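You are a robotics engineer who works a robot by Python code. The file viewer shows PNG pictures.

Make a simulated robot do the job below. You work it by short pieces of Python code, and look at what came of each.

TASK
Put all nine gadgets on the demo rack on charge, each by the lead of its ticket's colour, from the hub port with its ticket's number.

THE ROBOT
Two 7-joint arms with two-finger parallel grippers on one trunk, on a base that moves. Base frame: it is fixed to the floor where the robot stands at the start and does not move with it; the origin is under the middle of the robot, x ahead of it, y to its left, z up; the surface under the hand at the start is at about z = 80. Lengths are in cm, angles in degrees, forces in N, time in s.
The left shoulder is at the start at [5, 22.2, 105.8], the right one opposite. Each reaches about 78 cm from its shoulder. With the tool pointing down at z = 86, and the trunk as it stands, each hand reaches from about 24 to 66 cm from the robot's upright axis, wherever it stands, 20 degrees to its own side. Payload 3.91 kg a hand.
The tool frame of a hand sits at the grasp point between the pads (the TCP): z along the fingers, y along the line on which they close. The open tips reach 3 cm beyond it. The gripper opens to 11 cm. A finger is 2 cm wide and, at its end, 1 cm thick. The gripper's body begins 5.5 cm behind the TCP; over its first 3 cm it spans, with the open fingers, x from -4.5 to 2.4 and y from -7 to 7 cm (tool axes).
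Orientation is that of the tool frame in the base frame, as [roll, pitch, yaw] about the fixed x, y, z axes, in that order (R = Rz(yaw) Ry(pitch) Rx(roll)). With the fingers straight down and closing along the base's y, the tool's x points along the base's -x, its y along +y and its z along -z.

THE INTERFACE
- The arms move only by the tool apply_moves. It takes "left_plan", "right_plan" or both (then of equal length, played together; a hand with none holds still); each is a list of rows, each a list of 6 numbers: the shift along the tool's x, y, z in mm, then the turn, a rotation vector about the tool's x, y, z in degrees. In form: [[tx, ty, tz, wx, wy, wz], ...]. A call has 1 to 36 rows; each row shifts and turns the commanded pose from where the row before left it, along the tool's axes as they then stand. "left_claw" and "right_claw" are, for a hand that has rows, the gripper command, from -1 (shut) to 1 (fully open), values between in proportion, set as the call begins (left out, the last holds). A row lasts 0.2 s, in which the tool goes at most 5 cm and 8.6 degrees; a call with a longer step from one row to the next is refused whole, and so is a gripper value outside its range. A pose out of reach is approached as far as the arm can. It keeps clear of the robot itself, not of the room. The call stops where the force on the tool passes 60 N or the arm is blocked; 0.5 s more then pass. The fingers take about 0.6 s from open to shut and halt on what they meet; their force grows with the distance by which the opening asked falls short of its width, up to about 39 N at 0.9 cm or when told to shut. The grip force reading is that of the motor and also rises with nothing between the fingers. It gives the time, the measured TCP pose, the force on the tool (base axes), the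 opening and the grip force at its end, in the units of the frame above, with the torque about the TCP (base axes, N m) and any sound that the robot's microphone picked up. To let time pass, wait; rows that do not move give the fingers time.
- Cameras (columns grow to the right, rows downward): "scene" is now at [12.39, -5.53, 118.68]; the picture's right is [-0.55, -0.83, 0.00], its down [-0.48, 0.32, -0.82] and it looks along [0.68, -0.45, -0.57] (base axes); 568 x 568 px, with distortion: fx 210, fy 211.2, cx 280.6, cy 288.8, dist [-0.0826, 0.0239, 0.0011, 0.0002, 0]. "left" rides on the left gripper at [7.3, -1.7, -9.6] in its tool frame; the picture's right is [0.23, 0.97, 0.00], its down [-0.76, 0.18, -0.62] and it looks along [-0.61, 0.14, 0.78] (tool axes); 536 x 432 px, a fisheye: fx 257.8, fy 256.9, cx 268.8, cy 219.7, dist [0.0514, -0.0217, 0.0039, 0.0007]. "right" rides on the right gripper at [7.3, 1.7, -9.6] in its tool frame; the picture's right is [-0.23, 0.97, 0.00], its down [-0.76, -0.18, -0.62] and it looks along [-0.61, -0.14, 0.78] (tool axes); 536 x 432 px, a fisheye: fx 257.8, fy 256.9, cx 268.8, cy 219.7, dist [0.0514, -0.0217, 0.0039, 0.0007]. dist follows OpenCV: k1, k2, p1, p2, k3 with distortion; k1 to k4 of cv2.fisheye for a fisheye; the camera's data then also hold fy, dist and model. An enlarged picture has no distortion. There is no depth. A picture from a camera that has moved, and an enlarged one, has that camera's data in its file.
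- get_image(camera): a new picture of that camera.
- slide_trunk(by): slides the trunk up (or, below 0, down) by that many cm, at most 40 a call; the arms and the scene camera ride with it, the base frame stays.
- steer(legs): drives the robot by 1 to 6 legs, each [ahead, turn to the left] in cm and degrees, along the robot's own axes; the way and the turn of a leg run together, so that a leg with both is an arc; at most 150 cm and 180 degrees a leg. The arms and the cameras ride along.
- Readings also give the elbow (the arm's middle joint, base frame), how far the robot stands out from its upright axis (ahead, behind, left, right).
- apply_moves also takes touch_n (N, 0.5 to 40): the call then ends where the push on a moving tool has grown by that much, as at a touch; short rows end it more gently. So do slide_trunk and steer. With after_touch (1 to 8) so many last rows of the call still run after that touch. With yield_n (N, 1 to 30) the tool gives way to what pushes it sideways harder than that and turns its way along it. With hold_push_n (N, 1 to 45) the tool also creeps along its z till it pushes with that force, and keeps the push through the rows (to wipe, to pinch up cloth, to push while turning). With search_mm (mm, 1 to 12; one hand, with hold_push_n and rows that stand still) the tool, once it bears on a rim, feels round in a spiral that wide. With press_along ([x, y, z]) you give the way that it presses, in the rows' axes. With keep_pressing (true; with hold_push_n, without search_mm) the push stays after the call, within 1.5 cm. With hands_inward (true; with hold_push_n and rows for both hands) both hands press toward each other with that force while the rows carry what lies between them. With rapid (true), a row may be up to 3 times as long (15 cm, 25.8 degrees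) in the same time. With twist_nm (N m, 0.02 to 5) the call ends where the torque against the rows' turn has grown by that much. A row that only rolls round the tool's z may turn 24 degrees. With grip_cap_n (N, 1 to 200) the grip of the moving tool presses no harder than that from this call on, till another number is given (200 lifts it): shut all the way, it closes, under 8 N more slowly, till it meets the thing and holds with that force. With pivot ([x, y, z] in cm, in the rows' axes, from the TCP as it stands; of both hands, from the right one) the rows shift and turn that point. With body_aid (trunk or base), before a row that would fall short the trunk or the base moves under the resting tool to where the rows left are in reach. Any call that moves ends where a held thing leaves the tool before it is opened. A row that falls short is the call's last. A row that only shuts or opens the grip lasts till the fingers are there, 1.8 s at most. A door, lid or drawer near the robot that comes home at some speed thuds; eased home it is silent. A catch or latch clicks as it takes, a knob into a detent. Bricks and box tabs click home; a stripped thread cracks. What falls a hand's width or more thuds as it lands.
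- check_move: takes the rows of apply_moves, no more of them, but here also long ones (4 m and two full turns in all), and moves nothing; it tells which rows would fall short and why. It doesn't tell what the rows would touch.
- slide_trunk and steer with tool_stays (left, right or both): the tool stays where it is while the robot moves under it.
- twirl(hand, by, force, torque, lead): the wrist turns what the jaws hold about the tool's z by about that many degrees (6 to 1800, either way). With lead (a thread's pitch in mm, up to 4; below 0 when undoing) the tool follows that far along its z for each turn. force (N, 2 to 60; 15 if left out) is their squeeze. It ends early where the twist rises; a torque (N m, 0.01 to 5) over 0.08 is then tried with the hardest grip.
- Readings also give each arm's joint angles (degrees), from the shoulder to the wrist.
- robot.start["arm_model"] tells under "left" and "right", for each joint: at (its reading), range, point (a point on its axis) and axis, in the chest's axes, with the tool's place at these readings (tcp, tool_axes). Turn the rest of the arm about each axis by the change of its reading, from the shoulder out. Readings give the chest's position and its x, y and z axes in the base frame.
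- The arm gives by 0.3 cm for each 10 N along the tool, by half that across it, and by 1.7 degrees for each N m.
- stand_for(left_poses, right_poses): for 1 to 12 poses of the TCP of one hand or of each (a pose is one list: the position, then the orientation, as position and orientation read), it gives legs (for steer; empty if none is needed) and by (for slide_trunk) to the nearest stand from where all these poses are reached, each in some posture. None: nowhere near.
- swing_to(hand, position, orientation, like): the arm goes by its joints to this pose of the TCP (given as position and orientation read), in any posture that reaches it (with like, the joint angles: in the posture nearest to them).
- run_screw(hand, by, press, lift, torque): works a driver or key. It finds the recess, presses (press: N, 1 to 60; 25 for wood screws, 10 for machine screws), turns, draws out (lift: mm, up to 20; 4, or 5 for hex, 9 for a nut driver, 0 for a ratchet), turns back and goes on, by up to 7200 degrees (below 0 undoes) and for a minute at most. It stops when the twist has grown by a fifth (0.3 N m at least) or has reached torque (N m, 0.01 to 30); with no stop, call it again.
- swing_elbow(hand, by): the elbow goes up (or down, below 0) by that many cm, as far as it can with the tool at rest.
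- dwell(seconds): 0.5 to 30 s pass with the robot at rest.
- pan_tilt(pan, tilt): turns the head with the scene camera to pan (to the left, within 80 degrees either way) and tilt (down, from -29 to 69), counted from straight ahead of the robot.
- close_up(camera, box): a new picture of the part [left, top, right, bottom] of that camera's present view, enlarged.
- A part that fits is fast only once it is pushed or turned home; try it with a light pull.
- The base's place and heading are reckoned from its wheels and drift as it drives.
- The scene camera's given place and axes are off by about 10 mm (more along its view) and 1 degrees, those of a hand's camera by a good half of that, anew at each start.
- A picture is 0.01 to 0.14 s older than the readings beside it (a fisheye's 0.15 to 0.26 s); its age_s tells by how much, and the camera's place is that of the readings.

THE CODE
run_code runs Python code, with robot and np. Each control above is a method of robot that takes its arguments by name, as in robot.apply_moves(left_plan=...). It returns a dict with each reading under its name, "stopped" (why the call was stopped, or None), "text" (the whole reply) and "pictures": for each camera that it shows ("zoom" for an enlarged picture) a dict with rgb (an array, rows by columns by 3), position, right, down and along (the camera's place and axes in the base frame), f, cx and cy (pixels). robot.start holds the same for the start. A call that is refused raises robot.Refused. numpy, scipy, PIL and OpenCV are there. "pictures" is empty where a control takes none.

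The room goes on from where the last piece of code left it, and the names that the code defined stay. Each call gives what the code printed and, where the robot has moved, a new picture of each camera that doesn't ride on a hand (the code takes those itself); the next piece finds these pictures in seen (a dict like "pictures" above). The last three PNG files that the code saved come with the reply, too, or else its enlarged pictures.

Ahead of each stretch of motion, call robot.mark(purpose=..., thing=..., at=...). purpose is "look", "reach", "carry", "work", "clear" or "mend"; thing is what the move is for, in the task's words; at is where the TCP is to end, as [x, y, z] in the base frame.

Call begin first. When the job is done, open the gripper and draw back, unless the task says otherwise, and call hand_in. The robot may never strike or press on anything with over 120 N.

Request:
begin()

```text
The code runs in /workdir/runs/start0.
t: 0.0
left_position: [33.83, -5.18, 122.11]
left_orientation: [180.0, 0.1, 179.9]
left_ft_force: [-0.9, 0.1, 0.2]
left_torque: [0.0, 0.01, -0.01]
left_finger_gap: 11.0
left_finger_force: 0.1
left_joint angles: [137.1, -2.6, -83.3, 58.2, 131.3, -115.2, 73.4]
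left_elbow: [25.08, 18.84, 127.69]
right_position: [33.68, -40.65, 114.77]
right_orientation: [180.0, 0.1, -179.9]
right_ft_force: [0.8, 0.8, -0.3]
right_torque: [0.03, 0.02, 0.0]
right_finger_gap: 11.01
right_finger_force: 0.1
right_joint angles: [-5.7, 121.3, 32.9, 90.3, -55.9, 112.1, -162.0]
right_elbow: [8.31, -46.79, 122.02]
trunk travel left (down, up): [-30.0, 18.2]
robot x, y, heading: [-0.19, -0.17, -0.2]
stands out: [38.3, 29.3, 29.3, 53.9]
chest position: [-0.11, 0.06, 105.81]
chest axes: [[1.0, 0.0, 0.0], [0.0, 1.0, 0.0], [0.0, 0.0, 1.0]]
head pan, tilt: [-33.4, 34.9]
at 0 s; pictures: scene
```

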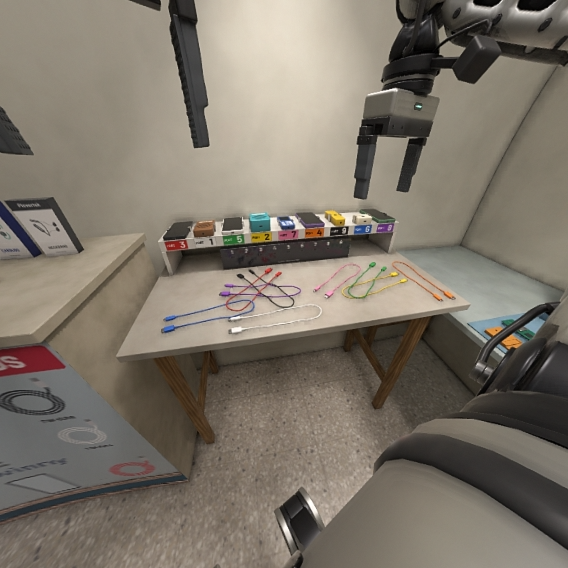

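```python
import numpy as np, cv2, json
from PIL import Image
print({k:(v if k not in('pictures','text') else None) for k,v in robot.start.items()})
s=robot.start['pictures']['scene']
print({k:v for k,v in s.items() if k!='rgb'})
z=robot.close_up(camera='scene',box=[150,190,290,330])
z=robot.close_up(camera='scene',box=[270,190,410,330])
z=robot.close_up(camera='scene',box=[100,130,480,400])
print({k:v for k,v in z['pictures']['zoom'].items() if k!='rgb'}, z['pictures']['zoom']['rgb'].shape)
print(z['text'])
```

```text
{'stopped': None, 'text': None, 't': 0.0, 'left_position': [33.83, -5.18, 122.11], 'left_orientation': [180.0, 0.1, 179.9], 'left_ft_force': [-0.9, 0.1, 0.2], 'left_torque': [0.0, 0.01, -0.01], 'left_finger_gap': 11.0, 'left_finger_force': 0.1, 'left_joint angles': [137.1, -2.6, -83.3, 58.2, 131.3, -115.2, 73.4], 'left_elbow': [25.08, 18.84, 127.69], 'right_position': [33.68, -40.65, 114.77], 'right_orientation': [180.0, 0.1, -179.9], 'right_ft_force': [0.8, 0.8, -0.3], 'right_torque': [0.03, 0.02, 0.0], 'right_finger_gap': 11.01, 'right_finger_force': 0.1, 'right_joint angles': [-5.7, 121.3, 32.9, 90.3, -55.9, 112.1, -162.0], 'right_elbow': [8.31, -46.79, 122.02], 'trunk travel left (down, up)': [-30.0, 18.2], 'robot x, y, heading': [-0.19, -0.17, -0.2], 'stands out': [38.3, 29.3, 29.3, 53.9], 'chest position': [-0.11, 0.06, 105.81], 'chest axes': [[1.0, 0.0, 0.0], [0.0, 1.0, 0.0], [0.0, 0.0, 1.0]], 'head pan, tilt': [-33.4, 34.9], 'pictures': None, 'arm_model': {'left': {'at': [137.11, -2.64, -83.27, 58.17, 131.3, -115.17, 73.36], 'range': [[-66.0, 170.0], [-23.0, 147.0], [-147.0, 147.0], [2.0, 144.0], [-164.0, 164.0], [-115.0, 115.0], [-172.0, 172.0]], 'point': [[5.0, 15.78, 0.0], [5.0, 22.22, 0.0], [11.07, 21.81, 6.53], [25.0, 18.87, 21.87], [28.67,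 11.85, 26.99], [33.74, -5.14, 35.32], [33.74, -5.14, 29.82]], 'axis': [[0.0, -1.0, 0.0], [-0.7327, 0.0, 0.6806], [-0.6799, 0.046, -0.7319], [0.7239, -0.117, -0.6799], [-0.2592, 0.8672, -0.4252], [-0.9581, -0.2864, -0.0001], [-0.0001, -0.0001, 1.0]], 'slides': [False, False, False, False, False, False, False], 'tcp': [33.74, -5.14, 16.32], 'tool_axes': [[-1.0, -0.0001, -0.0001], [-0.0001, 1.0, 0.0001], [0.0001, 0.0001, -1.0]]}, 'right': {'at': [-5.71, 121.32, 32.87, 90.26, -55.89, 112.07, -162.02], 'range': [[-66.0, 170.0], [-23.0, 147.0], [-147.0, 147.0], [2.0, 144.0], [-164.0, 164.0], [-115.0, 115.0], [-172.0, 172.0]], 'point': [[5.0, -15.78, 0.0], [5.0, -22.22, 0.0], [5.46, -29.85, 4.62], [8.3, -47.08, 16.15], [16.54, -46.15, 20.65], [33.81, -40.55, 28.0], [33.8, -40.55, 22.5]], 'axis': [[0.0, -1.0, 0.0], [-0.995, 0.0, 0.0995], [0.0517, -0.8542, 0.5173], [-0.4687, 0.4366, 0.7679], [0.8816, 0.286, 0.3754], [-0.309, 0.9511, 0.0009], [-0.0007, 0.0008, -1.0]], 'slides': [False, False, False, False, False, False, False], 'tcp': [33.79, -40.54, 9.0], 'tool_axes': [[-1.0, -0.0003, 0.0007], [-0.0003, 1.0, 0.0008], [-0.0007, 0.0008, -1.0]]}}}
{'position': array([ 12.39,  -5.53, 118.68]), 'right': array([-0.5509, -0.8346,  0.    ]), 'down': array([-0.4775,  0.3152, -0.8202]), 'along': array([ 0.6845, -0.4518, -0.5721]), 'f': 210.0, 'cx': 280.6, 'cy': 288.8, 'fy': 211.2, 'dist': array([-0.0826,  0.0239,  0.0011,  0.0002,  0.    ]), 'model': 'radial', 'age_s': 0.028}
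{'position': array([ 12.39,  -5.53, 118.68]), 'right': array([-0.5509, -0.8346,  0.    ]), 'down': array([-0.4775,  0.3152, -0.8202]), 'along': array([ 0.6845, -0.4518, -0.5721]), 'f': 291.2, 'cx': 269.9, 'cy': 320.4, 'age_s': 0.028} (568, 568, 3)
1.39 times; it has an f, cx and cy of its own
at 0 s; pictures: 002_zoom.png, 003_zoom.png, 004_zoom.png
```

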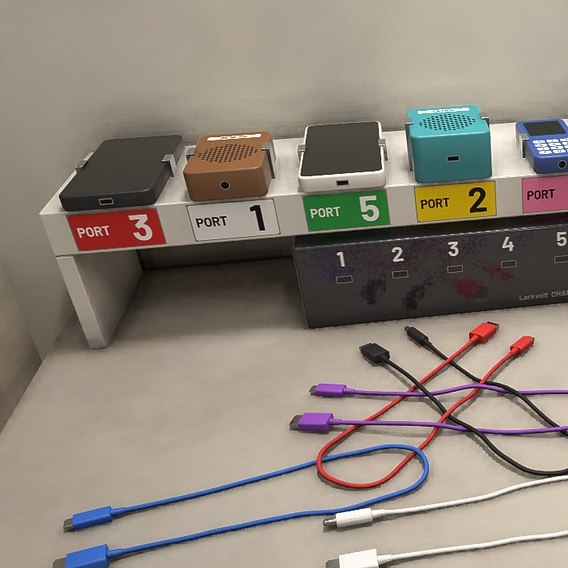

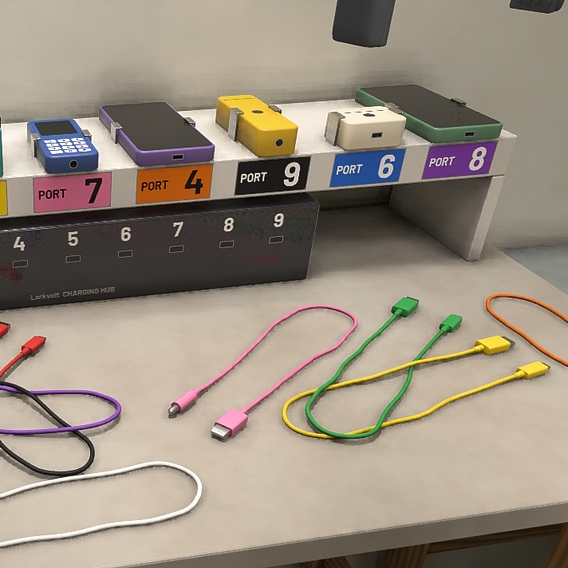

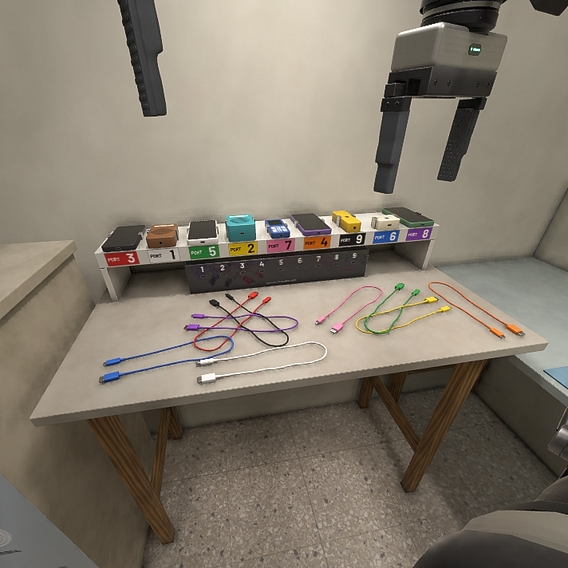

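```python
import os
print(os.getcwd(), os.listdir('.'))
P={}
for c in ['left','right','scene']:
    r=robot.get_image(camera=c)
    p=r['pictures'][c]; P[c]=p
    print(c,{k:v for k,v in p.items() if k!='rgb'})
    Image.fromarray(p['rgb']).save(f'v_{c}.png')
```

```text
/workdir/runs/start0 ['now.json', '.link', '.new', '.mark', '.shown', 'printed.txt', 'pics']
left {'position': array([ 26.42,  -6.8 , 131.62]), 'right': array([-2.272e-01,  9.738e-01, -1.000e-04]), 'down': array([0.7612, 0.1777, 0.6237]), 'along': array([ 0.6074,  0.1417, -0.7817]), 'f': 257.8, 'cx': 268.8, 'cy': 219.7, 'fy': 256.9, 'dist': array([ 0.0514, -0.0217,  0.0039,  0.0007]), 'model': 'fisheye', 'age_s': 0.206}
right {'position': array([ 26.52, -38.84, 124.27]), 'right': array([ 2.258e-01,  9.742e-01, -9.000e-04]), 'down': array([ 0.7619, -0.176 ,  0.6233]), 'along': array([ 0.6071, -0.1414, -0.782 ]), 'f': 257.8, 'cx': 268.8, 'cy': 219.7, 'fy': 256.9, 'dist': array([ 0.0514, -0.0217,  0.0039,  0.0007]), 'model': 'fisheye', 'age_s': 0.205}
scene {'position': array([ 12.39,  -5.53, 118.68]), 'right': array([-0.5509, -0.8346,  0.    ]), 'down': array([-0.4775,  0.3152, -0.8202]), 'along': array([ 0.6845, -0.4518, -0.5721]), 'f': 210.0, 'cx': 280.6, 'cy': 288.8, 'fy': 211.2, 'dist': array([-0.0826,  0.0239,  0.0011,  0.0002,  0.    ]), 'model': 'radial', 'age_s': 0.028}
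at 0 s; pictures: v_left.png, v_right.png, v_scene.png
```

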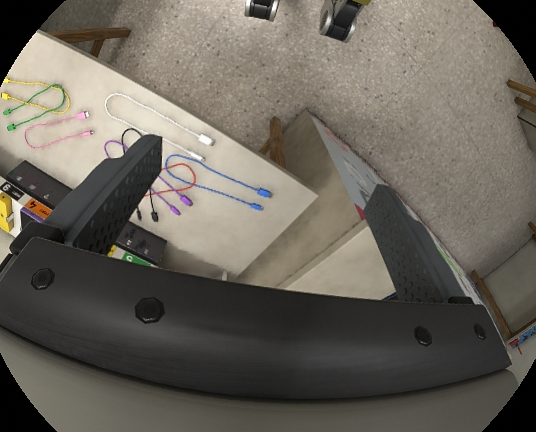

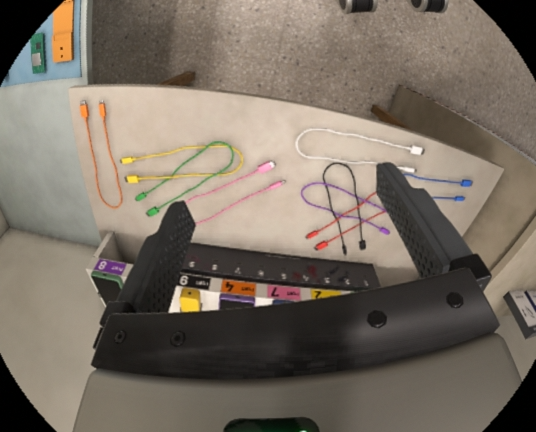

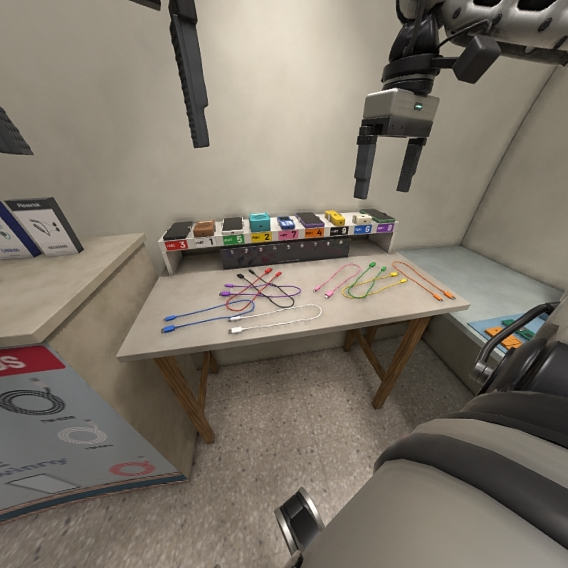

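```python
lib = r'''
import numpy as np, cv2
from PIL import Image, ImageDraw
from scipy.spatial.transform import Rotation as Rot
def camR(p):
    R=np.stack([p['right'],p['down'],p['along']],1).astype(float)
    u,_,vt=np.linalg.svd(R); return u@vt
def Kmat(p): return np.array([[p['f'],0,p['cx']],[0,p.get('fy',p['f']),p['cy']],[0,0,1.]])
def ray_c(p,uv):
    uv=np.array(uv,float).reshape(-1,1,2); K=Kmat(p); m=p.get('model')
    if m=='fisheye': n=cv2.fisheye.undistortPoints(uv,K,np.array(p['dist'],float).reshape(4,1))
    elif m=='radial': n=cv2.undistortPointsIter(uv,K,np.array(p['dist'],float),None,None,(3,50,1e-9))
    else: n=(uv-[p['cx'],p['cy']])/[K[0,0],K[1,1]]
    n=n.reshape(-1,2); d=np.c_[n,np.ones(len(n))]
    return d/np.linalg.norm(d,axis=1,keepdims=True)
def ray(p,uv):
    d=ray_c(p,uv)@camR(p).T
    return d[0] if np.ndim(uv)==1 else d
def proj(p,X):
    X=np.array(X,float); one=X.ndim==1
    c=(X.reshape(-1,3)-p['position'])@camR(p); K=Kmat(p); m=p.get('model')
    if m=='fisheye':
        r=np.hypot(c[:,0],c[:,1])+1e-12; th=np.arctan2(r,c[:,2]); k=p['dist']
        td=th*(1+k[0]*th**2+k[1]*th**4+k[2]*th**6+k[3]*th**8); n=c[:,:2]*(td/r)[:,None]
    else:
        n=c[:,:2]/c[:,2:]
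        if m=='radial':
            k1,k2,p1,p2,k3=p['dist']; x,y=n.T; r2=x*x+y*y; f=1+k1*r2+k2*r2**2+k3*r2**3
            n=np.c_[x*f+2*p1*x*y+p2*(r2+2*x*x), y*f+p1*(r2+2*y*y)+2*p2*x*y]
    uv=n*[K[0,0],K[1,1]]+[K[0,2],K[1,2]]
    return uv[0] if one else uv
def onplane(p,uv,p0,n):
    d=ray(p,uv); n=np.array(n,float); t=(np.array(p0)-p['position'])@n/(d@n)
    return p['position']+d*(t[...,None] if np.ndim(t) else t)
def onz(p,uv,z): return onplane(p,uv,[0,0,z],[0,0,1])
def tri(*obs):
    A=np.zeros((3,3));b=np.zeros(3);L=[]
    for p,uv in obs:
        d=ray(p,uv); M=np.eye(3)-np.outer(d,d); A+=M; b+=M@p['position']; L.append((M,p['position']))
    X=np.linalg.solve(A,b)
    return X,[round(float(np.linalg.norm(M@(X-o))),2) for M,o in L]
def ortho(p,o,ex,ey,W,H,s):
    # picture of a plane: o = top left, ex = right, ey = down, W,H cm, s px/cm
    u,v=np.meshgrid((np.arange(int(W*s)))/s,(np.arange(int(H*s)))/s)
    X=np.array(o,float)+u[...,None]*np.array(ex,float)+v[...,None]*np.array(ey,float)
    uv=proj(p,X.reshape(-1,3)).reshape(u.shape+(2,)).astype(np.float32)
    return cv2.remap(p['rgb'],uv[...,0],uv[...,1],cv2.INTER_CUBIC)
def save(a,name): Image.fromarray(a).save(name)
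def rpy2R(o): return Rot.from_euler('xyz',o,degrees=True).as_matrix()
def R2rpy(R): return Rot.from_matrix(R).as_euler('xyz',degrees=True)
def unit(v): v=np.array(v,float); return v/np.linalg.norm(v)
np.set_printoptions(precision=2,suppress=True,linewidth=160)
'''
open('lib.py','w').write(lib); exec(lib)
S=P['scene'];Lc=P['left'];Rc=P['right']
for n,uv in dict(FL=(117,357),FR=(469,304),BL=(160,277)).items(): print(n,onz(S,uv,80))
print(tri((S,(117,357)),(Rc,(503,167)),(Lc,(318,196))))
print(tri((S,(469,304)),(Rc,(70,87))))
print('blueA',tri((S,(169,329)),(Rc,(467,183)),(Lc,(264,192))))
print('whiteA',tri((S,(236,330)),(Rc,(416,150)),(Lc,(207,141))))
print('orangeA',tri((S,(449,295)),(Rc,(84,111))))
print('pinkA',tri((S,(329,295)),(Rc,(264,167)),(Lc,(82,116))))
```

```text
FL [56.73  9.91 80.  ]
FR [ 20.08 -80.    80.  ]
BL [88.84 -3.88 80.  ]
(array([56.11, 10.81, 81.24]), [1.31, 0.56, 1.16])
(array([ 20.18, -75.12,  82.2 ]), [0.66, 0.66])
blueA (array([57.66, -1.46, 82.26]), [1.0, 0.95, 0.85])
whiteA (array([ 48.16, -15.5 ,  82.05]), [0.69, 0.75, 0.77])
orangeA (array([ 25.57, -74.03,  82.62]), [0.79, 0.79])
pinkA (array([ 46.11, -44.59,  82.22]), [0.39, 0.84, 0.47])
at 0 s; pictures: none, as the robot has not moved
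```

```python
Z={}
def zoom(cam,box,name=None):
    z=robot.close_up(camera=cam,box=[int(b) for b in box])['pictures']['zoom']
    if name: Z[name]=z
    return z
zoom('scene',[155,200,250,295],'s1');zoom('scene',[235,195,330,290],'s2');zoom('scene',[310,190,405,285],'s3')
```

```text
at 0 s; pictures: 008_zoom.png, 009_zoom.png, 010_zoom.png
```

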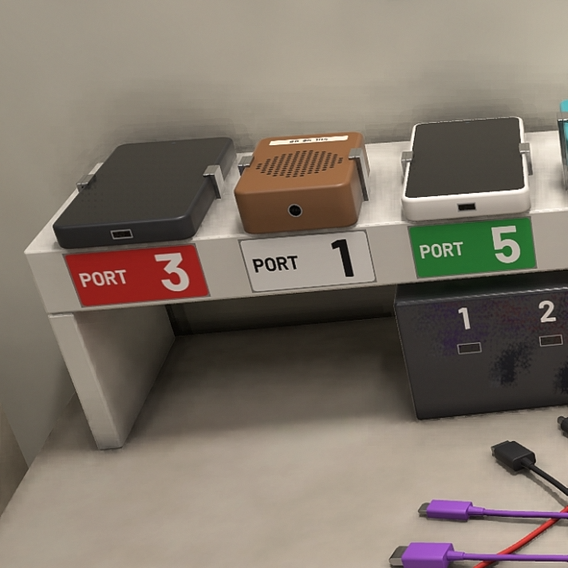

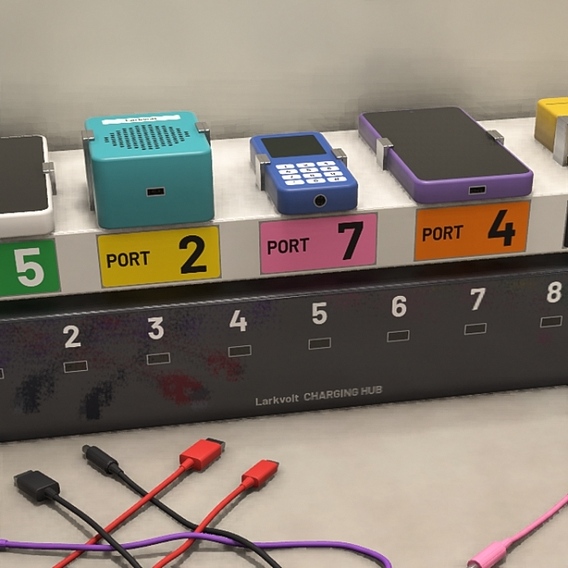

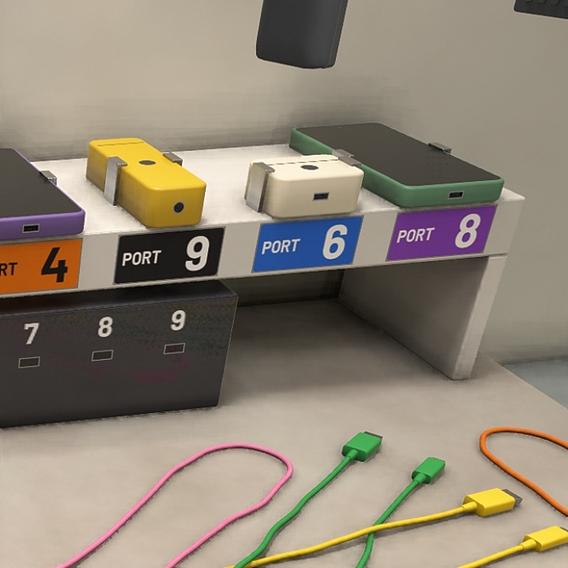

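```python
zoom('scene',[210,255,305,350],'s4');zoom('scene',[305,240,410,345],'s5');zoom('right',[280,120,430,270],'r1')
```

```text
at 0 s; pictures: 011_zoom.png, 012_zoom.png, 013_zoom.png
```

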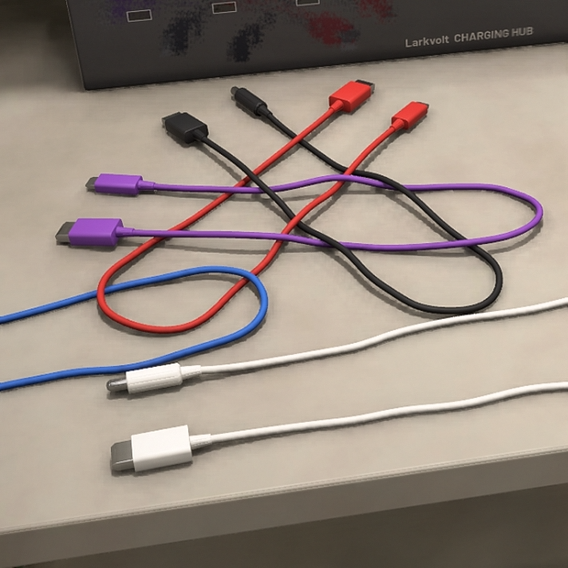

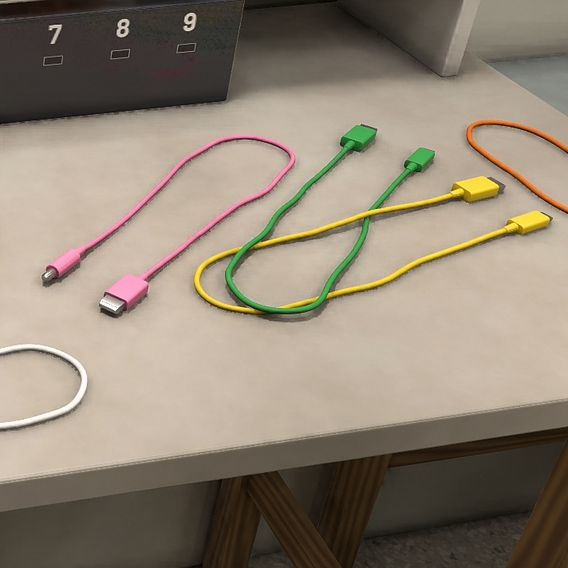

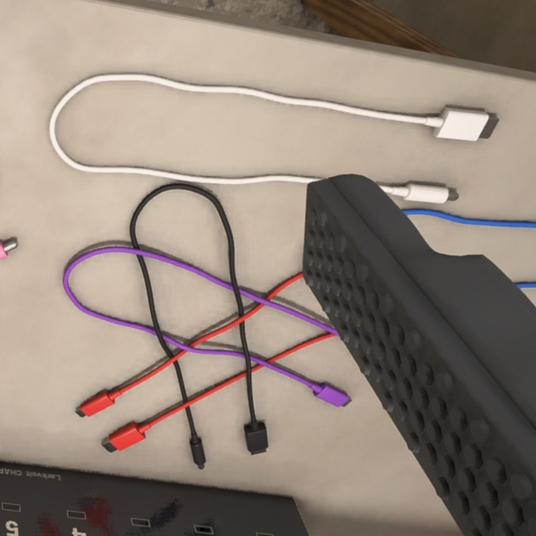

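```python
zoom('right',[170,200,290,320],'r2');zoom('right',[270,200,390,320],'r3');zoom('right',[60,80,290,240],'r4')
```

```text
at 0 s; pictures: 014_zoom.png, 015_zoom.png, 016_zoom.png
```

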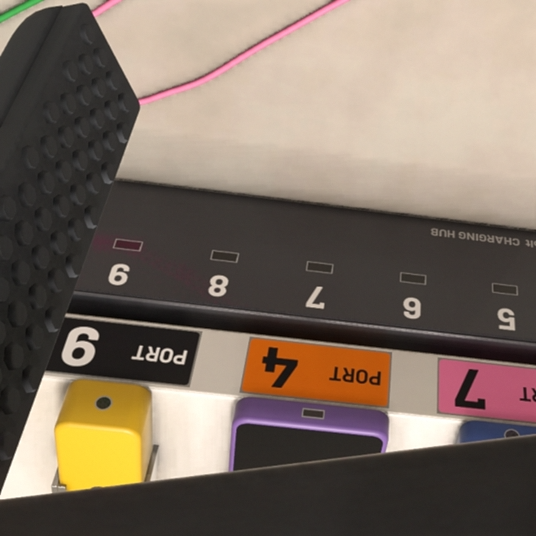

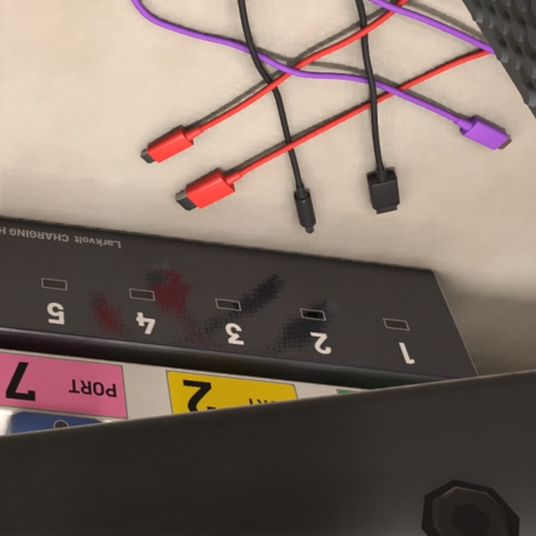

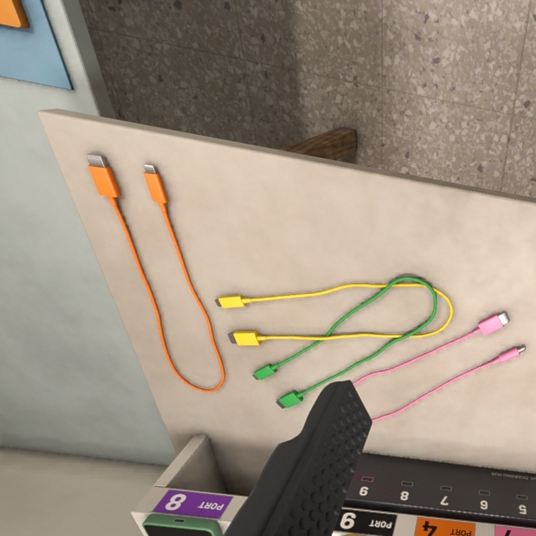

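```python
zoom('scene',[305,272,345,312],'s6');zoom('scene',[222,305,262,345],'s7');zoom('scene',[425,275,465,315],'s8')
```

```text
at 0 s; pictures: 017_zoom.png, 018_zoom.png, 019_zoom.png
```

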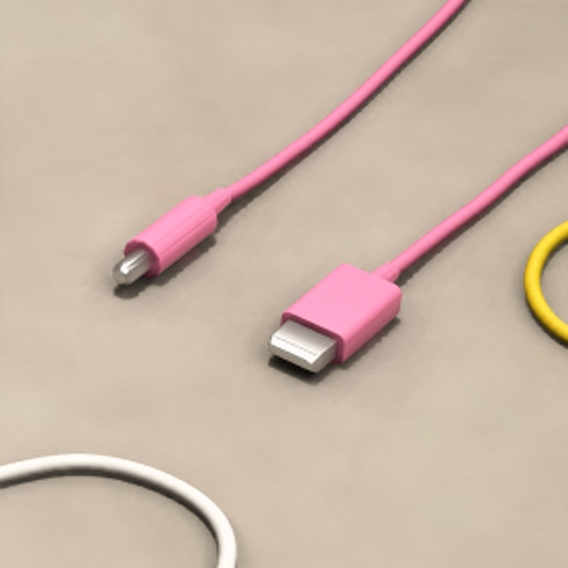

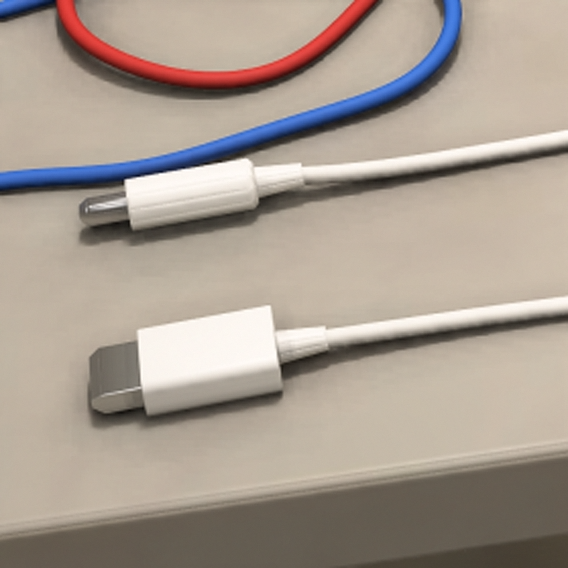

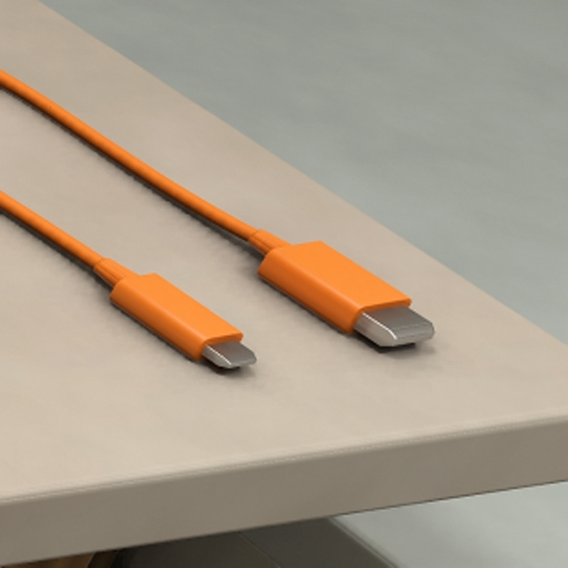

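```python
obs={
'p1':[('s1',(469,348)),('r3',(396,324))],
'p2':[('s2',(76,367)),('r3',(313,314))],
'p3':[('s2',(158,359)),('r3',(228,304))],
'p4':[('s2',(240,351)),('r3',(142,294))],
'p5':[('s2',(319,343)),('r3',(54,284))],
'p6':[('s2',(398,336)),('r2',(412,278))],
'p7':[('s2',(475,328)),('r2',(319,267))],
'p8':[('s2',(551,321)),('r2',(224,256))],
'p9':[('s3',(174,348)),('r2',(128,245))],
'g5':[('s2',(320,200)),('r3',(61,425))],
'g6':[('s2',(477,189)),('r2',(313,413))],
'g7':[('s3',(178,208)),('r2',(104,403))],
'g9':[('s3',(456,194)),('r4',(181,521))],
'hubBL':[('s1',(418,418)),('r3',(433,270))],
'redA':[('s2',(201,452)),('r3',(211,187))],
'redC':[('s2',(260,471)),('r3',(168,143))],
'blkA':[('s2',(38,483)),('r3',(382,190))],
'purC':[('s4',(120,181)),('r3',(484,131))],
'yelA':[('s5',(476,186)),('r4',(245,338))],
'grnA':[('s5',(359,134)),('r4',(291,399))],
'pinkA':[('s5',(128,288)),('r4',(491,325))],
'orgA':[('s8',(338,277)),('r4',(103,182))],
'whtA':[('s7',(208,352)),('r1',(462,124))],
}
X={}
for k,o in obs.items():
    X[k],e=tri(*[(Z[n],uv) for n,uv in o]); print(k,X[k],e)
d=X['p1']-X['p9']; print(d,np.linalg.norm(d)/8,np.degrees(np.arctan2(-d[0],d[1])))
V=unit([d[0],d[1],0]);U=np.array([V[1],-V[0],0])
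for k in X: print(k,np.array([(X[k]-X['p5'])@U,(X[k]-X['p5'])@V,X[k][2]]))
print(X['p5']@U,X['p5']@V)
```

```text
p1 [ 76.59 -27.56  86.86] [0.76, 0.76]
p2 [ 74.59 -32.1   86.9 ] [0.76, 0.76]
p3 [ 72.75 -36.64  86.9 ] [0.7, 0.7]
p4 [ 70.73 -41.16  87.01] [0.69, 0.69]
p5 [ 68.88 -45.7   87.03] [0.64, 0.64]
p6 [ 66.91 -50.26  87.06] [0.61, 0.61]
p7 [ 64.88 -54.69  87.21] [0.59, 0.59]
p8 [ 62.89 -59.15  87.31] [0.6, 0.6]
p9 [ 60.88 -63.52  87.45] [0.61, 0.61]
g5 [ 68.91 -45.69  95.8 ] [0.53, 0.53]
g6 [ 65.16 -54.15  95.88] [0.5, 0.5]
g7 [ 61.46 -62.52  96.55] [0.52, 0.52]
g9 [ 53.61 -78.34  96.68] [0.64, 0.64]
hubBL [ 77.87 -24.08  82.46] [0.76, 0.76]
redA [ 67.57 -36.41  82.97] [0.64, 0.64]
redC [ 64.09 -38.31  82.71] [0.58, 0.58]
blkA [ 70.12 -27.14  82.73] [0.69, 0.69]
purC [ 66.89 -21.86  82.69] [0.69, 0.69]
yelA [ 41.81 -70.46  83.03] [0.62, 0.62]
grnA [ 49.89 -69.36  83.61] [0.65, 0.65]
pinkA [ 46.3  -44.45  82.84] [0.63, 0.63]
orgA [ 25.59 -74.01  82.8 ] [0.75, 0.75]
whtA [ 48.07 -15.94  82.57] [0.64, 0.64]
[15.71 35.96 -0.59] 4.90630738592067 -23.600316355136126
p1 [-0.19 19.71 86.86]
p2 [-0.21 14.75 86.9 ]
p3 [-0.08  9.86 86.9 ]
p4 [-0.12  4.9  87.01]
p5 [ 0.    0.   87.03]
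p6 [ 0.02 -4.96 87.06]
p7 [-0.06 -9.84 87.21]
p8 [ -0.1  -14.72  87.31]
p9 [ -0.19 -19.53  87.45]
g5 [ 0.02  0.02 95.8 ]
g6 [-0.02 -9.23 95.88]
g7 [ -0.07 -18.38  96.55]
g9 [ -0.92 -36.02  96.68]
hubBL [-0.41 23.41 82.46]
redA [-4.92  7.99 82.97]
redC [-7.35  4.86 82.71]
blkA [-6.3  17.51 82.73]
purC [-11.37  21.05  82.69]
yelA [-14.89 -33.53  83.03]
grnA [ -7.93 -29.28  83.61]
pinkA [-21.19  -7.89  82.84]
orgA [-28.34 -43.27  82.8 ]
whtA [-30.98  18.94  82.57]
81.41300683298346 -14.306080620378149
at 0 s; pictures: none, as the robot has not moved
```

```python
O=X['p5'].copy();O[2]=0
def T2B(u,v,z): return O+u*U+v*V+np.array([0,0,z])
def B2T(p): p=np.array(p); return np.stack([(p-O)@U,(p-O)@V,p[...,2]],-1)
za=zoom('scene',[140,200,330,390]);zb=zoom('scene',[290,190,480,380])
a=ortho(za,T2B(2,50,82.7),-V,-U,52,40,20); b=ortho(zb,T2B(2,-2,82.7),-V,-U,52,40,20)
im=np.hstack([a,b]).copy()
for v in range(50,-54,-10): cv2.line(im,((50-v)*20,0),((50-v)*20,800),(255,255,255),1); cv2.putText(im,str(v),((50-v)*20+2,790),0,0.6,(0,0,0),2)
for u in range(0,-38,-10): cv2.line(im,(0,(2-u)*20),(2080,(2-u)*20),(255,255,255),1); cv2.putText(im,str(u),(2,(2-u)*20-3),0,0.6,(0,0,0),2)
save(im,'ortho.png')
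g=zoom('scene',[300,0,510,210]); save(g['rgb'],'grip.png')
for n,uv in dict(legL=(208,440),legR=(378,405),legBL=(215,372),legBR=(347,350),counter=(188,478),wheel=(300,545),plat=(455,370)).items(): print(n,B2T(onz(S,uv,0)))
print(B2T([0,0,0]))
```

```text
legL [-22.99  43.18   0.  ]
legR [-21.74 -49.55   0.  ]
legBL [15.93 42.26  0.  ]
legBR [ 17.97 -48.17   0.  ]
counter [-37.04  50.67   0.  ]
wheel [-63.62   6.21   0.  ]
plat [ -11.54 -112.51    0.  ]
[-81.41  14.31   0.  ]
at 0 s; pictures: grip.png
```

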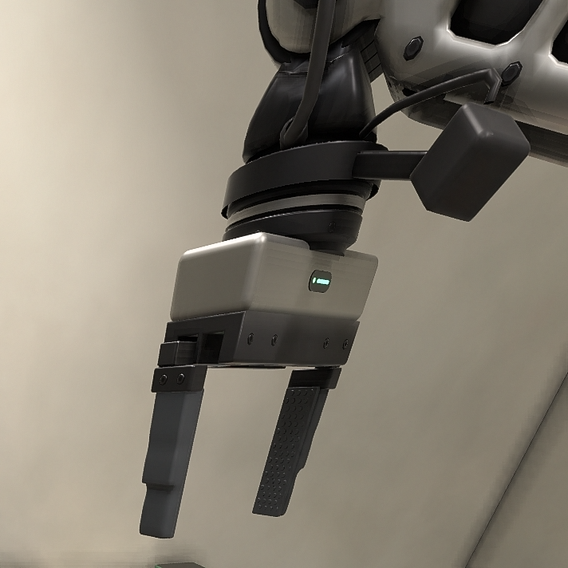

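View /workdir/runs/start0/ortho.png

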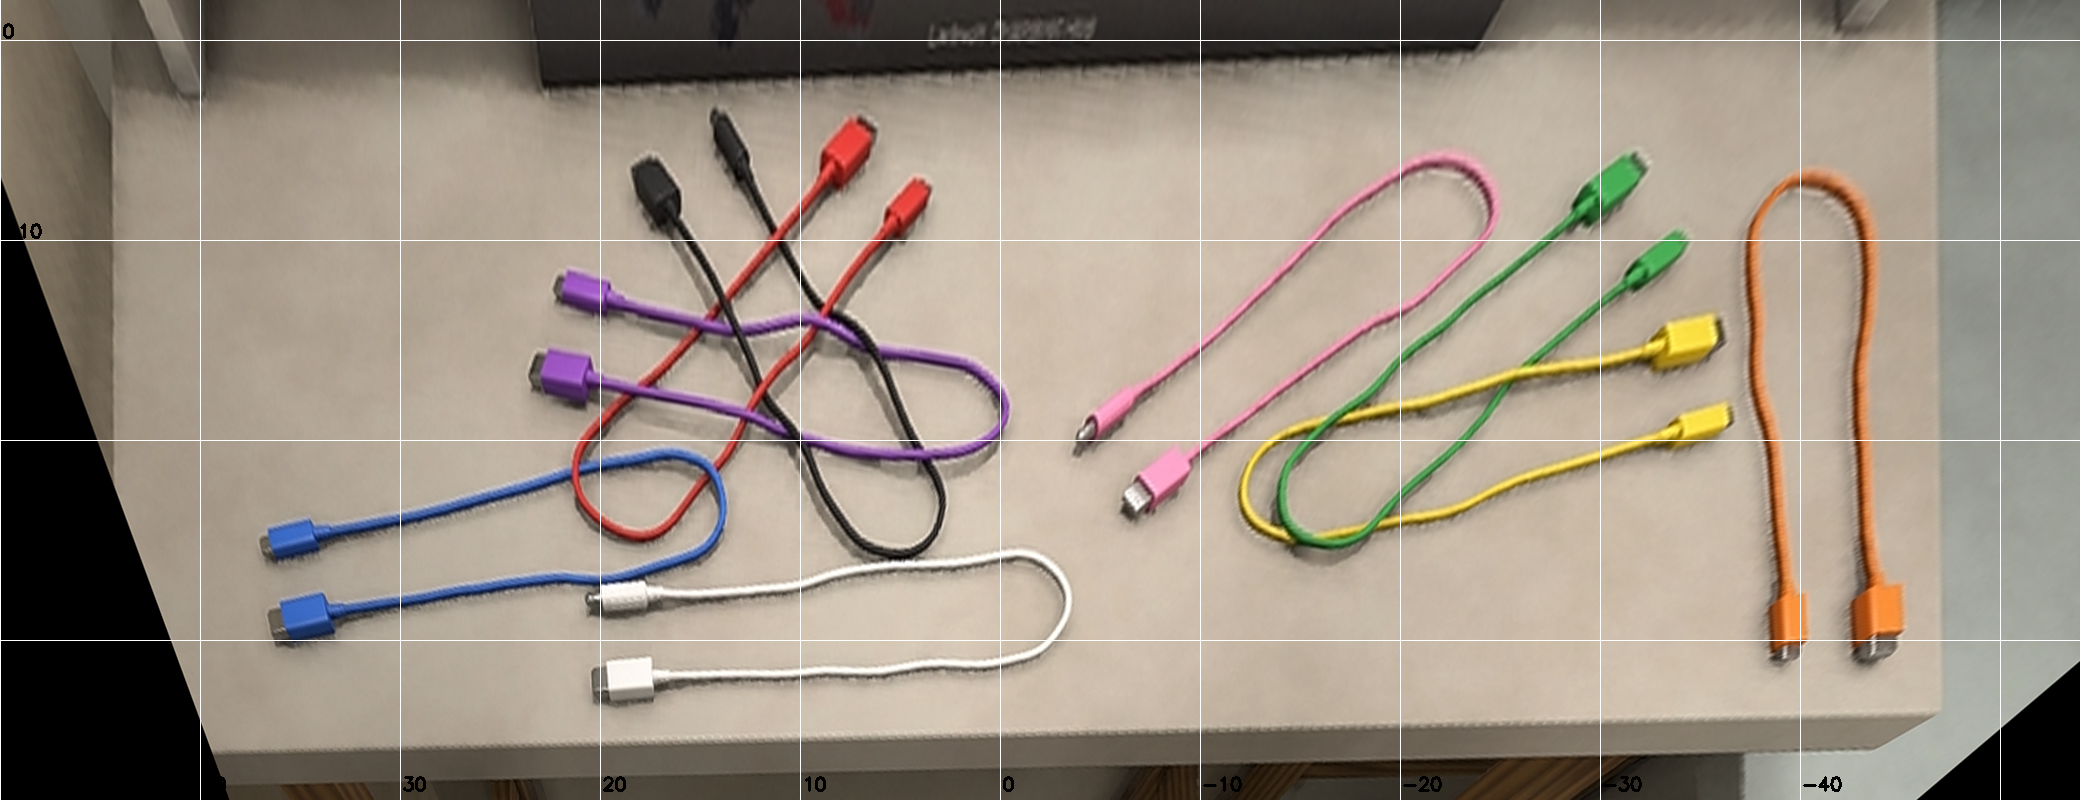

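```python
lib2=r'''
from scipy.optimize import least_squares
AM=robot.start['arm_model']
def _rod(a,t):
    K=np.array([[0,-a[2],a[1]],[a[2],0,-a[0]],[-a[1],a[0],0]]); return np.eye(3)+np.sin(t)*K+(1-np.cos(t))*K@K
class Arm:
    def __init__(s,h):
        m=AM[h]; s.h=h; s.q0=np.array(m['at']); s.pt=np.array(m['point']); s.ax=np.array([unit(a) for a in m['axis']])
        s.tcp=np.array(m['tcp']); s.R0=np.array(m['tool_axes']).T; s.lo,s.hi=np.array(m['range']).T
    def fk(s,q,full=False):
        R=np.eye(3);t=np.zeros(3);pts=[];axs=[]
        for i in range(7):
            pts.append(R@s.pt[i]+t);axs.append(R@s.ax[i])
            Ri=_rod(s.ax[i],np.radians(q[i]-s.q0[i])); t=t+R@(s.pt[i]-Ri@s.pt[i]); R=R@Ri
        if full: return R@s.tcp+t,R@s.R0,np.array(pts),np.array(axs)
        return R@s.tcp+t,R@s.R0
    def ik(s,p,R,q,qpref=None,it=60,m=4):
        q=np.clip(np.array(q,float),s.lo+m,s.hi-m)
        for k in range(it):
            t,Rq,pts,axs=s.fk(q,True)
            e=np.r_[p-t,20*Rot.from_matrix(R@Rq.T).as_rotvec()]
            J=np.vstack([np.cross(axs,t-pts).T,20*axs.T])
            mid=(s.lo+s.hi)/2;hr=(s.hi-s.lo)/2
            g=-((q-mid)/hr)**5*0.15 if qpref is None else np.radians(qpref-q)*0.3
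            if k>it-12: g=g*0
            W=np.ones(7)
            for _ in range(2):
                Jw=J*W; Ji=Jw.T@np.linalg.inv(Jw@Jw.T+np.eye(6)*1.0)
                dq=W*(Ji@e+(np.eye(7)-Ji@Jw)@g)
                bad=((q>=s.hi-m-1e-6)&(dq>0))|((q<=s.lo+m+1e-6)&(dq<0))
                if not bad.any(): break
                W[bad]=0
            n=np.abs(dq).max()
            if n>0.3: dq*=0.3/n
            q=np.clip(q+np.degrees(dq),s.lo+m,s.hi-m)
        t,Rq=s.fk(q); return q,np.linalg.norm(np.r_[p-t,20*Rot.from_matrix(R@Rq.T).as_rotvec()])
ARM={h:Arm(h) for h in('left','right')}
def Rz(a): return Rot.from_euler('z',a,degrees=True).as_matrix()
def toolR(yaw,tilt):
    t=np.radians(tilt); return Rz(yaw)@np.array([[-np.cos(t),0,np.sin(t)],[0,1,0],[-np.sin(t),0,-np.cos(t)]])
'''
open('lib2.py','w').write(lib2); exec(lib2)
plA={'red':(-5,8,-40),'black':(-6.5,17.3,25),'purple':(-16,21.5,82),'blue':(-28,34.5,98),'white':(-31,18.5,92),'pink':(-21.2,-8,130),'green':(-7.5,-30,-52),'yellow':(-15,-34,-78),'orange':(-28.5,-43.5,180)}
port=dict(red=3,white=1,green=5,yellow=2,pink=7,orange=4,black=9,blue=6,purple=8)
slot=dict(red=1,white=2,green=3,yellow=4,pink=5,orange=6,black=7,blue=8,purple=9)
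def chestpose(u,v,z,yaw,tilt,D,H):
    R=toolR(yaw,tilt); p=np.array([D+u,v,z-H])-2.5*R[:,2]; return p,R
import time
t0=time.time()
for D,H in [(57,115),(57,122),(62,118)]:
  print('D,H',D,H)
  for h in('left','right'):
    A=ARM[h]; sg=1 if h=='left' else -1
    seed=np.array([10,40,0,80,0,0,0.])
    for n in (1,5,9):
        q,e=A.ik(*chestpose(-1.7,(5-n)*4.9,87,0,30,D,H),seed); print(h,'port',n,q.round(),round(e,2),A.fk(q,True)[2][3].round())
print(time.time()-t0)
```

```text
D,H 57 115
left port 1 [ 37.  27. -32. 100.  26. -91.  33.] 0.0 [ 23.  35. -21.]
left port 5 [ 47.   1. -48.  84.  13. -94.  48.] 0.0 [ 28.  21. -19.]
left port 9 [ 81. -19. -99.  47.  58. -70.  79.] 5.6 [32. 11. -5.]
right port 1 [ 81. -19. -99.  47.  58. -70.  79.] 5.59 [ 32. -11.  -5.]
right port 5 [ 47.   1. -48.  84.  13. -94.  48.] 0.0 [ 28. -21. -19.]
right port 9 [ 37.  27. -32. 100.  26. -91.  33.] 0.0 [ 23. -35. -21.]
D,H 57 122
left port 1 [ 27.  20. -26.  94.  16. -83.  26.] 0.0 [ 19.  31. -24.]
left port 5 [ 40.  -1. -47.  77.   7. -84.  46.] 0.0 [ 25.  20. -22.]
left port 9 [ 62. -19. -80.  42.  29. -69.  72.] 6.5 [ 30.  11. -12.]
right port 1 [ 62. -19. -80.  42.  29. -69.  72.] 6.49 [ 30. -11. -12.]
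right port 5 [ 40.  -1. -47.  77.   7. -84.  46.] 0.0 [ 25. -20. -22.]
right port 9 [ 27.  20. -26.  94.  16. -83.  26.] 0.0 [ 19. -31. -24.]
D,H 62 118
left port 1 [ 39.  19. -29.  84.  21. -83.  25.] 0.0 [ 24.  31. -21.]
left port 5 [ 51.  -2. -48.  66.  14. -82.  45.] 0.0 [ 29.  20. -18.]
left port 9 [ 70. -19. -80.  37.  37. -65.  67.] 7.34 [31. 11. -9.]
right port 1 [ 70. -19. -80.  37.  37. -65.  67.] 7.33 [ 31. -11.  -9.]
right port 5 [ 51.  -2. -48.  66.  14. -82.  45.] 0.0 [ 29. -20. -18.]
right port 9 [ 39.  19. -29.  84.  21. -83.  25.] 0.0 [ 24. -31. -21.]
0.7536020278930664
at 0 s; pictures: none, as the robot has not moved
```

```python
rng=np.random.default_rng(0)
def margin(A,q): return np.minimum(q-A.lo,A.hi-q).min()
def best(h,p,R,n=8,seeds=None):
    A=ARM[h]; out=[]
    sg=1
    seeds=seeds or [np.array([30,10,-40,80,10,-85,j7]) for j7 in(-120,0,120)]+[np.array([30,30,-40,80,s*140,85,j7]) for j7 in(-90,90) for s in(-1,1)]
    for s in seeds:
        q,e=A.ik(p,R,s,it=40,m=2)
        out.append((e,q))
    ok=[(margin(A,q),q) for e,q in out if e<0.1]
    if not ok: return None,min(e for e,q in out)
    ok.sort(key=lambda x:-x[0]); return ok[0][1],ok[0][0]
hand=dict(red='left',white='left',blue='left',black='right',purple='right',pink='right',green='right',yellow='right',orange='right')
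for D,H,vb in [(55,112,5),(55,120,5),(59,112,5)]:
  print('D,H',D,H,vb)
  for c,h in hand.items():
    u,v,yaw=plA[c]
    q,m=best(h,*chestpose(u,v-vb,82.7,yaw,30,D,H)); q2,m2=best(h,*chestpose(-1.7,(5-port[c])*4.9-vb,87,0,30,D,H))
    print(c,h,None if q is None else q.round(),round(m,1),'|',None if q2 is None else q2.round(),round(m2,1))
```

```text
D,H 55 112 5
red left [ 56.  29. -67. 101.  49. -72.  25.] 42.7 | [  83.   23.  -94.   97. -127.   78. -101.] 37.3
white left [  94.   13. -118.  128.   90.  -93. -154.] 16.4 | [  76.   40.  -85.  105. -129.   77. -112.] 35.3
blue left [  86.   56. -112.  135. -110.  104.    0.] 8.8 | [  87.   -5.  -99.   72. -120.   76.  -96.] 17.5
black right [  81.   -0. -100.   83. -126.   66. -111.] 22.9 | [  68.   55.  -74.  107. -127.   73. -127.] 37.3
purple right [ 63.   4. -81.  90.  63. -67.   0.] 27.1 | [  72.   48.  -79.  107. -128.   75. -119.] 35.8
pink right [ 51.  48. -61. 109. -85.  88. 104.] 26.7 | [  76.   40.  -85.  105. -129.   77. -112.] 35.3
green right [  64.   59.  -78.  108. -135.   90.  -78.] 24.9 | [  83.   23.  -93.   97. -127.   78. -101.] 37.3
yellow right [  71.   66.  -89.  115. -127.   97.  -51.] 17.8 | [  87.   -5.  -99.   72. -120.   76.  -96.] 17.9
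orange right [ 69.  -8.  87.  94.  81.  94. -86.] 14.8 | [  85.   14.  -96.   91. -125.   77.  -98.] 37.0
D,H 55 120 5
red left [ 48.  27. -70.  94.  43. -62.  23.] 50.0 | [ 52.  18. -68.  91.  27. -84.  63.] 31.0
white left [  79.   13. -121.  119. -105.   95.   24.] 20.5 | [ 47.  33. -61.  99.  32. -80.  56.] 35.4
blue left [  65.   54. -105.  126. -126.  102.   -2.] 13.1 | [  78.   -8. -103.   65. -128.   69.  -95.] 15.5
black right [ 52.  -2. -78.  75.  27. -71.  51.] 21.1 | [ 42.  47. -53. 101.  39. -72.  45.] 42.8
purple right [ 56.   3. -85.  82.  58. -58.  -5.] 26.2 | [ 45.  41. -57. 101.  35. -76.  51.] 39.0
pink right [ 40.  44. -60. 101. -95.  85.  96.] 30.5 | [ 47.  34. -61. 100.  32. -79.  55.] 35.5
green right [ 30.  47. -45. 100.  23. -90.  89.] 24.6 | [ 52.  18. -68.  91.  27. -84.  63.] 31.0
yellow right [  62.   62.  -92.  107. -135.   88.  -48.] 26.7 | [  78.   -7. -103.   66. -128.   69.  -95.] 15.9
orange right [ 33.  75. -57.  86. -97.  97.   8.] 18.3 | [  77.   12. -100.   85. -133.   71.  -95.] 31.2
D,H 59 112 5
red left [ 58.  25. -66.  91.  52. -70.  19.] 45.1 | [  84.   20.  -93.   86. -124.   74. -107.] 39.7
white left [  96.   15. -118.  121.  -90.   93.   17.] 21.8 | [  79.   36.  -86.   94. -126.   73. -117.] 38.1
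blue left [  88.   53. -111.  127. -108.  102.   -5.] 12.6 | [  86.   -9.  -98.   59. -119.   72. -105.] 14.4
black right [  81.   -2.  -99.   73. -123.   62. -119.] 21.1 | [  72.   50.  -78.   96. -124.   69. -131.] 40.2
purple right [ 65.   2. -79.  81.  67. -65.  -8.] 25.2 | [  75.   43.  -82.   96. -125.   71. -124.] 38.6
pink right [ 56.  44. -64.  99. -84.  89.  99.] 25.8 | [  78.   36.  -86.   95. -126.   73. -117.] 38.1
green right [  69.   54.  -82.   98. -133.   87.  -81.] 28.0 | [  84.   20.  -93.   86. -124.   74. -108.] 39.6
yellow right [  76.   61.  -92.  105. -126.   95.  -55.] 20.1 | [  86.   -8.  -98.   60. -119.   72. -105.] 14.8
orange right [ 71.  -7.  87.  85.  80.  95. -79.] 16.4 | [  85.   11.  -96.   80. -123.   73. -105.] 34.2
at 0 s; pictures: none, as the robot has not moved
```

```python
STATE={'r':robot.start}
F={}
for h,boxes in dict(left=[[110,110,200,200],[340,160,430,250]],right=[[130,180,220,270],[345,140,435,230]]).items():
    for i,b in enumerate(boxes): F[h,i]=zoom(h,b)
save(np.vstack([np.hstack([F[h,0]['rgb'],F[h,1]['rgb']]) for h in('left','right')]),'fingers.png')
def sim(legs,x,y,th):
    for d,a in legs:
        if abs(a)<1e-6: c=d
        else: c=2*d/np.radians(a)*np.sin(np.radians(a)/2)
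        x+=c*np.cos(np.radians(th+a/2));y+=c*np.sin(np.radians(th+a/2));th+=a
    return np.array([x,y,th])
goal=np.r_[T2B(-57.5,5,0)[:2],-23.3]
mk=lambda w:[[2,w[0]],[w[1],0],[3,w[2]]]
sol=least_squares(lambda w:sim(mk(w),-0.19,-0.17,-0.2)-goal,[-45,20,22]); legs=[[round(float(a),1),round(float(b),1)] for a,b in mk(sol.x)]
print(goal,legs)
robot.mark(purpose='reach',thing='the leads and the demo rack',at=[float(a) for a in T2B(-22,10,128)])
r=robot.slide_trunk(by=12)
r=robot.steer(legs=legs); print(r['text'])
r=robot.pan_tilt(pan=0,tilt=55); print(r['text']); STATE['r']=r
```

```text
[ 18.19 -18.1  -23.3 ] [[2.0, -47.2], [20.9, 0.0], [3.0, 24.1]]
t: 7.4
left_position: [46.43, -37.72, 134.11]
left_orientation: [179.9, 0.0, 154.8]
left_ft_force: [0.4, 0.1, 0.1]
left_torque: [0.01, 0.01, 0.0]
left_finger_gap: 11.0
left_finger_force: 0.1
left_joint angles: [137.0, -2.5, -83.1, 58.4, 131.2, -115.1, 73.5]
left_elbow: [48.76, -12.1, 139.62]
right_position: [31.43, -69.85, 126.77]
right_orientation: [180.0, -0.2, 154.8]
right_ft_force: [1.0, -0.4, 0.0]
right_torque: [0.0, -0.01, 0.01]
right_finger_gap: 11.01
right_finger_force: 0.0
right_joint angles: [-5.7, 121.2, 33.0, 90.3, -56.0, 112.1, -162.0]
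right_elbow: [5.2, -64.86, 134.07]
trunk travel left (down, up): [-42.0, 6.2]
robot x, y, heading: [18.15, -18.85, -25.0]
stands out: [38.3, 29.3, 29.3, 53.9]
chest position: [18.08, -18.78, 117.81]
chest axes: [[0.9048, -0.4258, -0.0002], [0.4258, 0.9048, -0.0003], [0.0003, 0.0001, 1.0]]
head pan, tilt: [-33.4, 34.9]
t: 8.8
left_position: [46.4, -37.73, 134.12]
left_orientation: [179.9, 0.0, 154.8]
left_ft_force: [0.5, 0.3, 0.5]
left_torque: [-0.01, 0.05, 0.03]
left_finger_gap: 11.0
left_finger_force: 0.1
left_joint angles: [137.0, -2.5, -83.1, 58.4, 131.2, -115.1, 73.5]
left_elbow: [48.76, -12.1, 139.62]
right_position: [31.43, -69.86, 126.77]
right_orientation: [180.0, -0.1, 154.8]
right_ft_force: [0.3, 0.2, 0.1]
right_torque: [-0.04, 0.0, -0.04]
right_finger_gap: 11.01
right_finger_force: 0.1
right_joint angles: [-5.7, 121.2, 33.0, 90.3, -56.0, 112.1, -162.0]
right_elbow: [5.72, -64.86, 133.84]
trunk travel left (down, up): [-42.0, 6.2]
robot x, y, heading: [18.16, -18.86, -25.0]
stands out: [38.3, 29.3, 29.3, 53.9]
chest position: [18.06, -18.8, 117.81]
chest axes: [[0.905, -0.4255, 0.0], [0.4255, 0.905, 0.0], [0.0, 0.0, 1.0]]
head pan, tilt: [0.0, 55.1]
at 9 s; pictures: scene, fingers.png
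```

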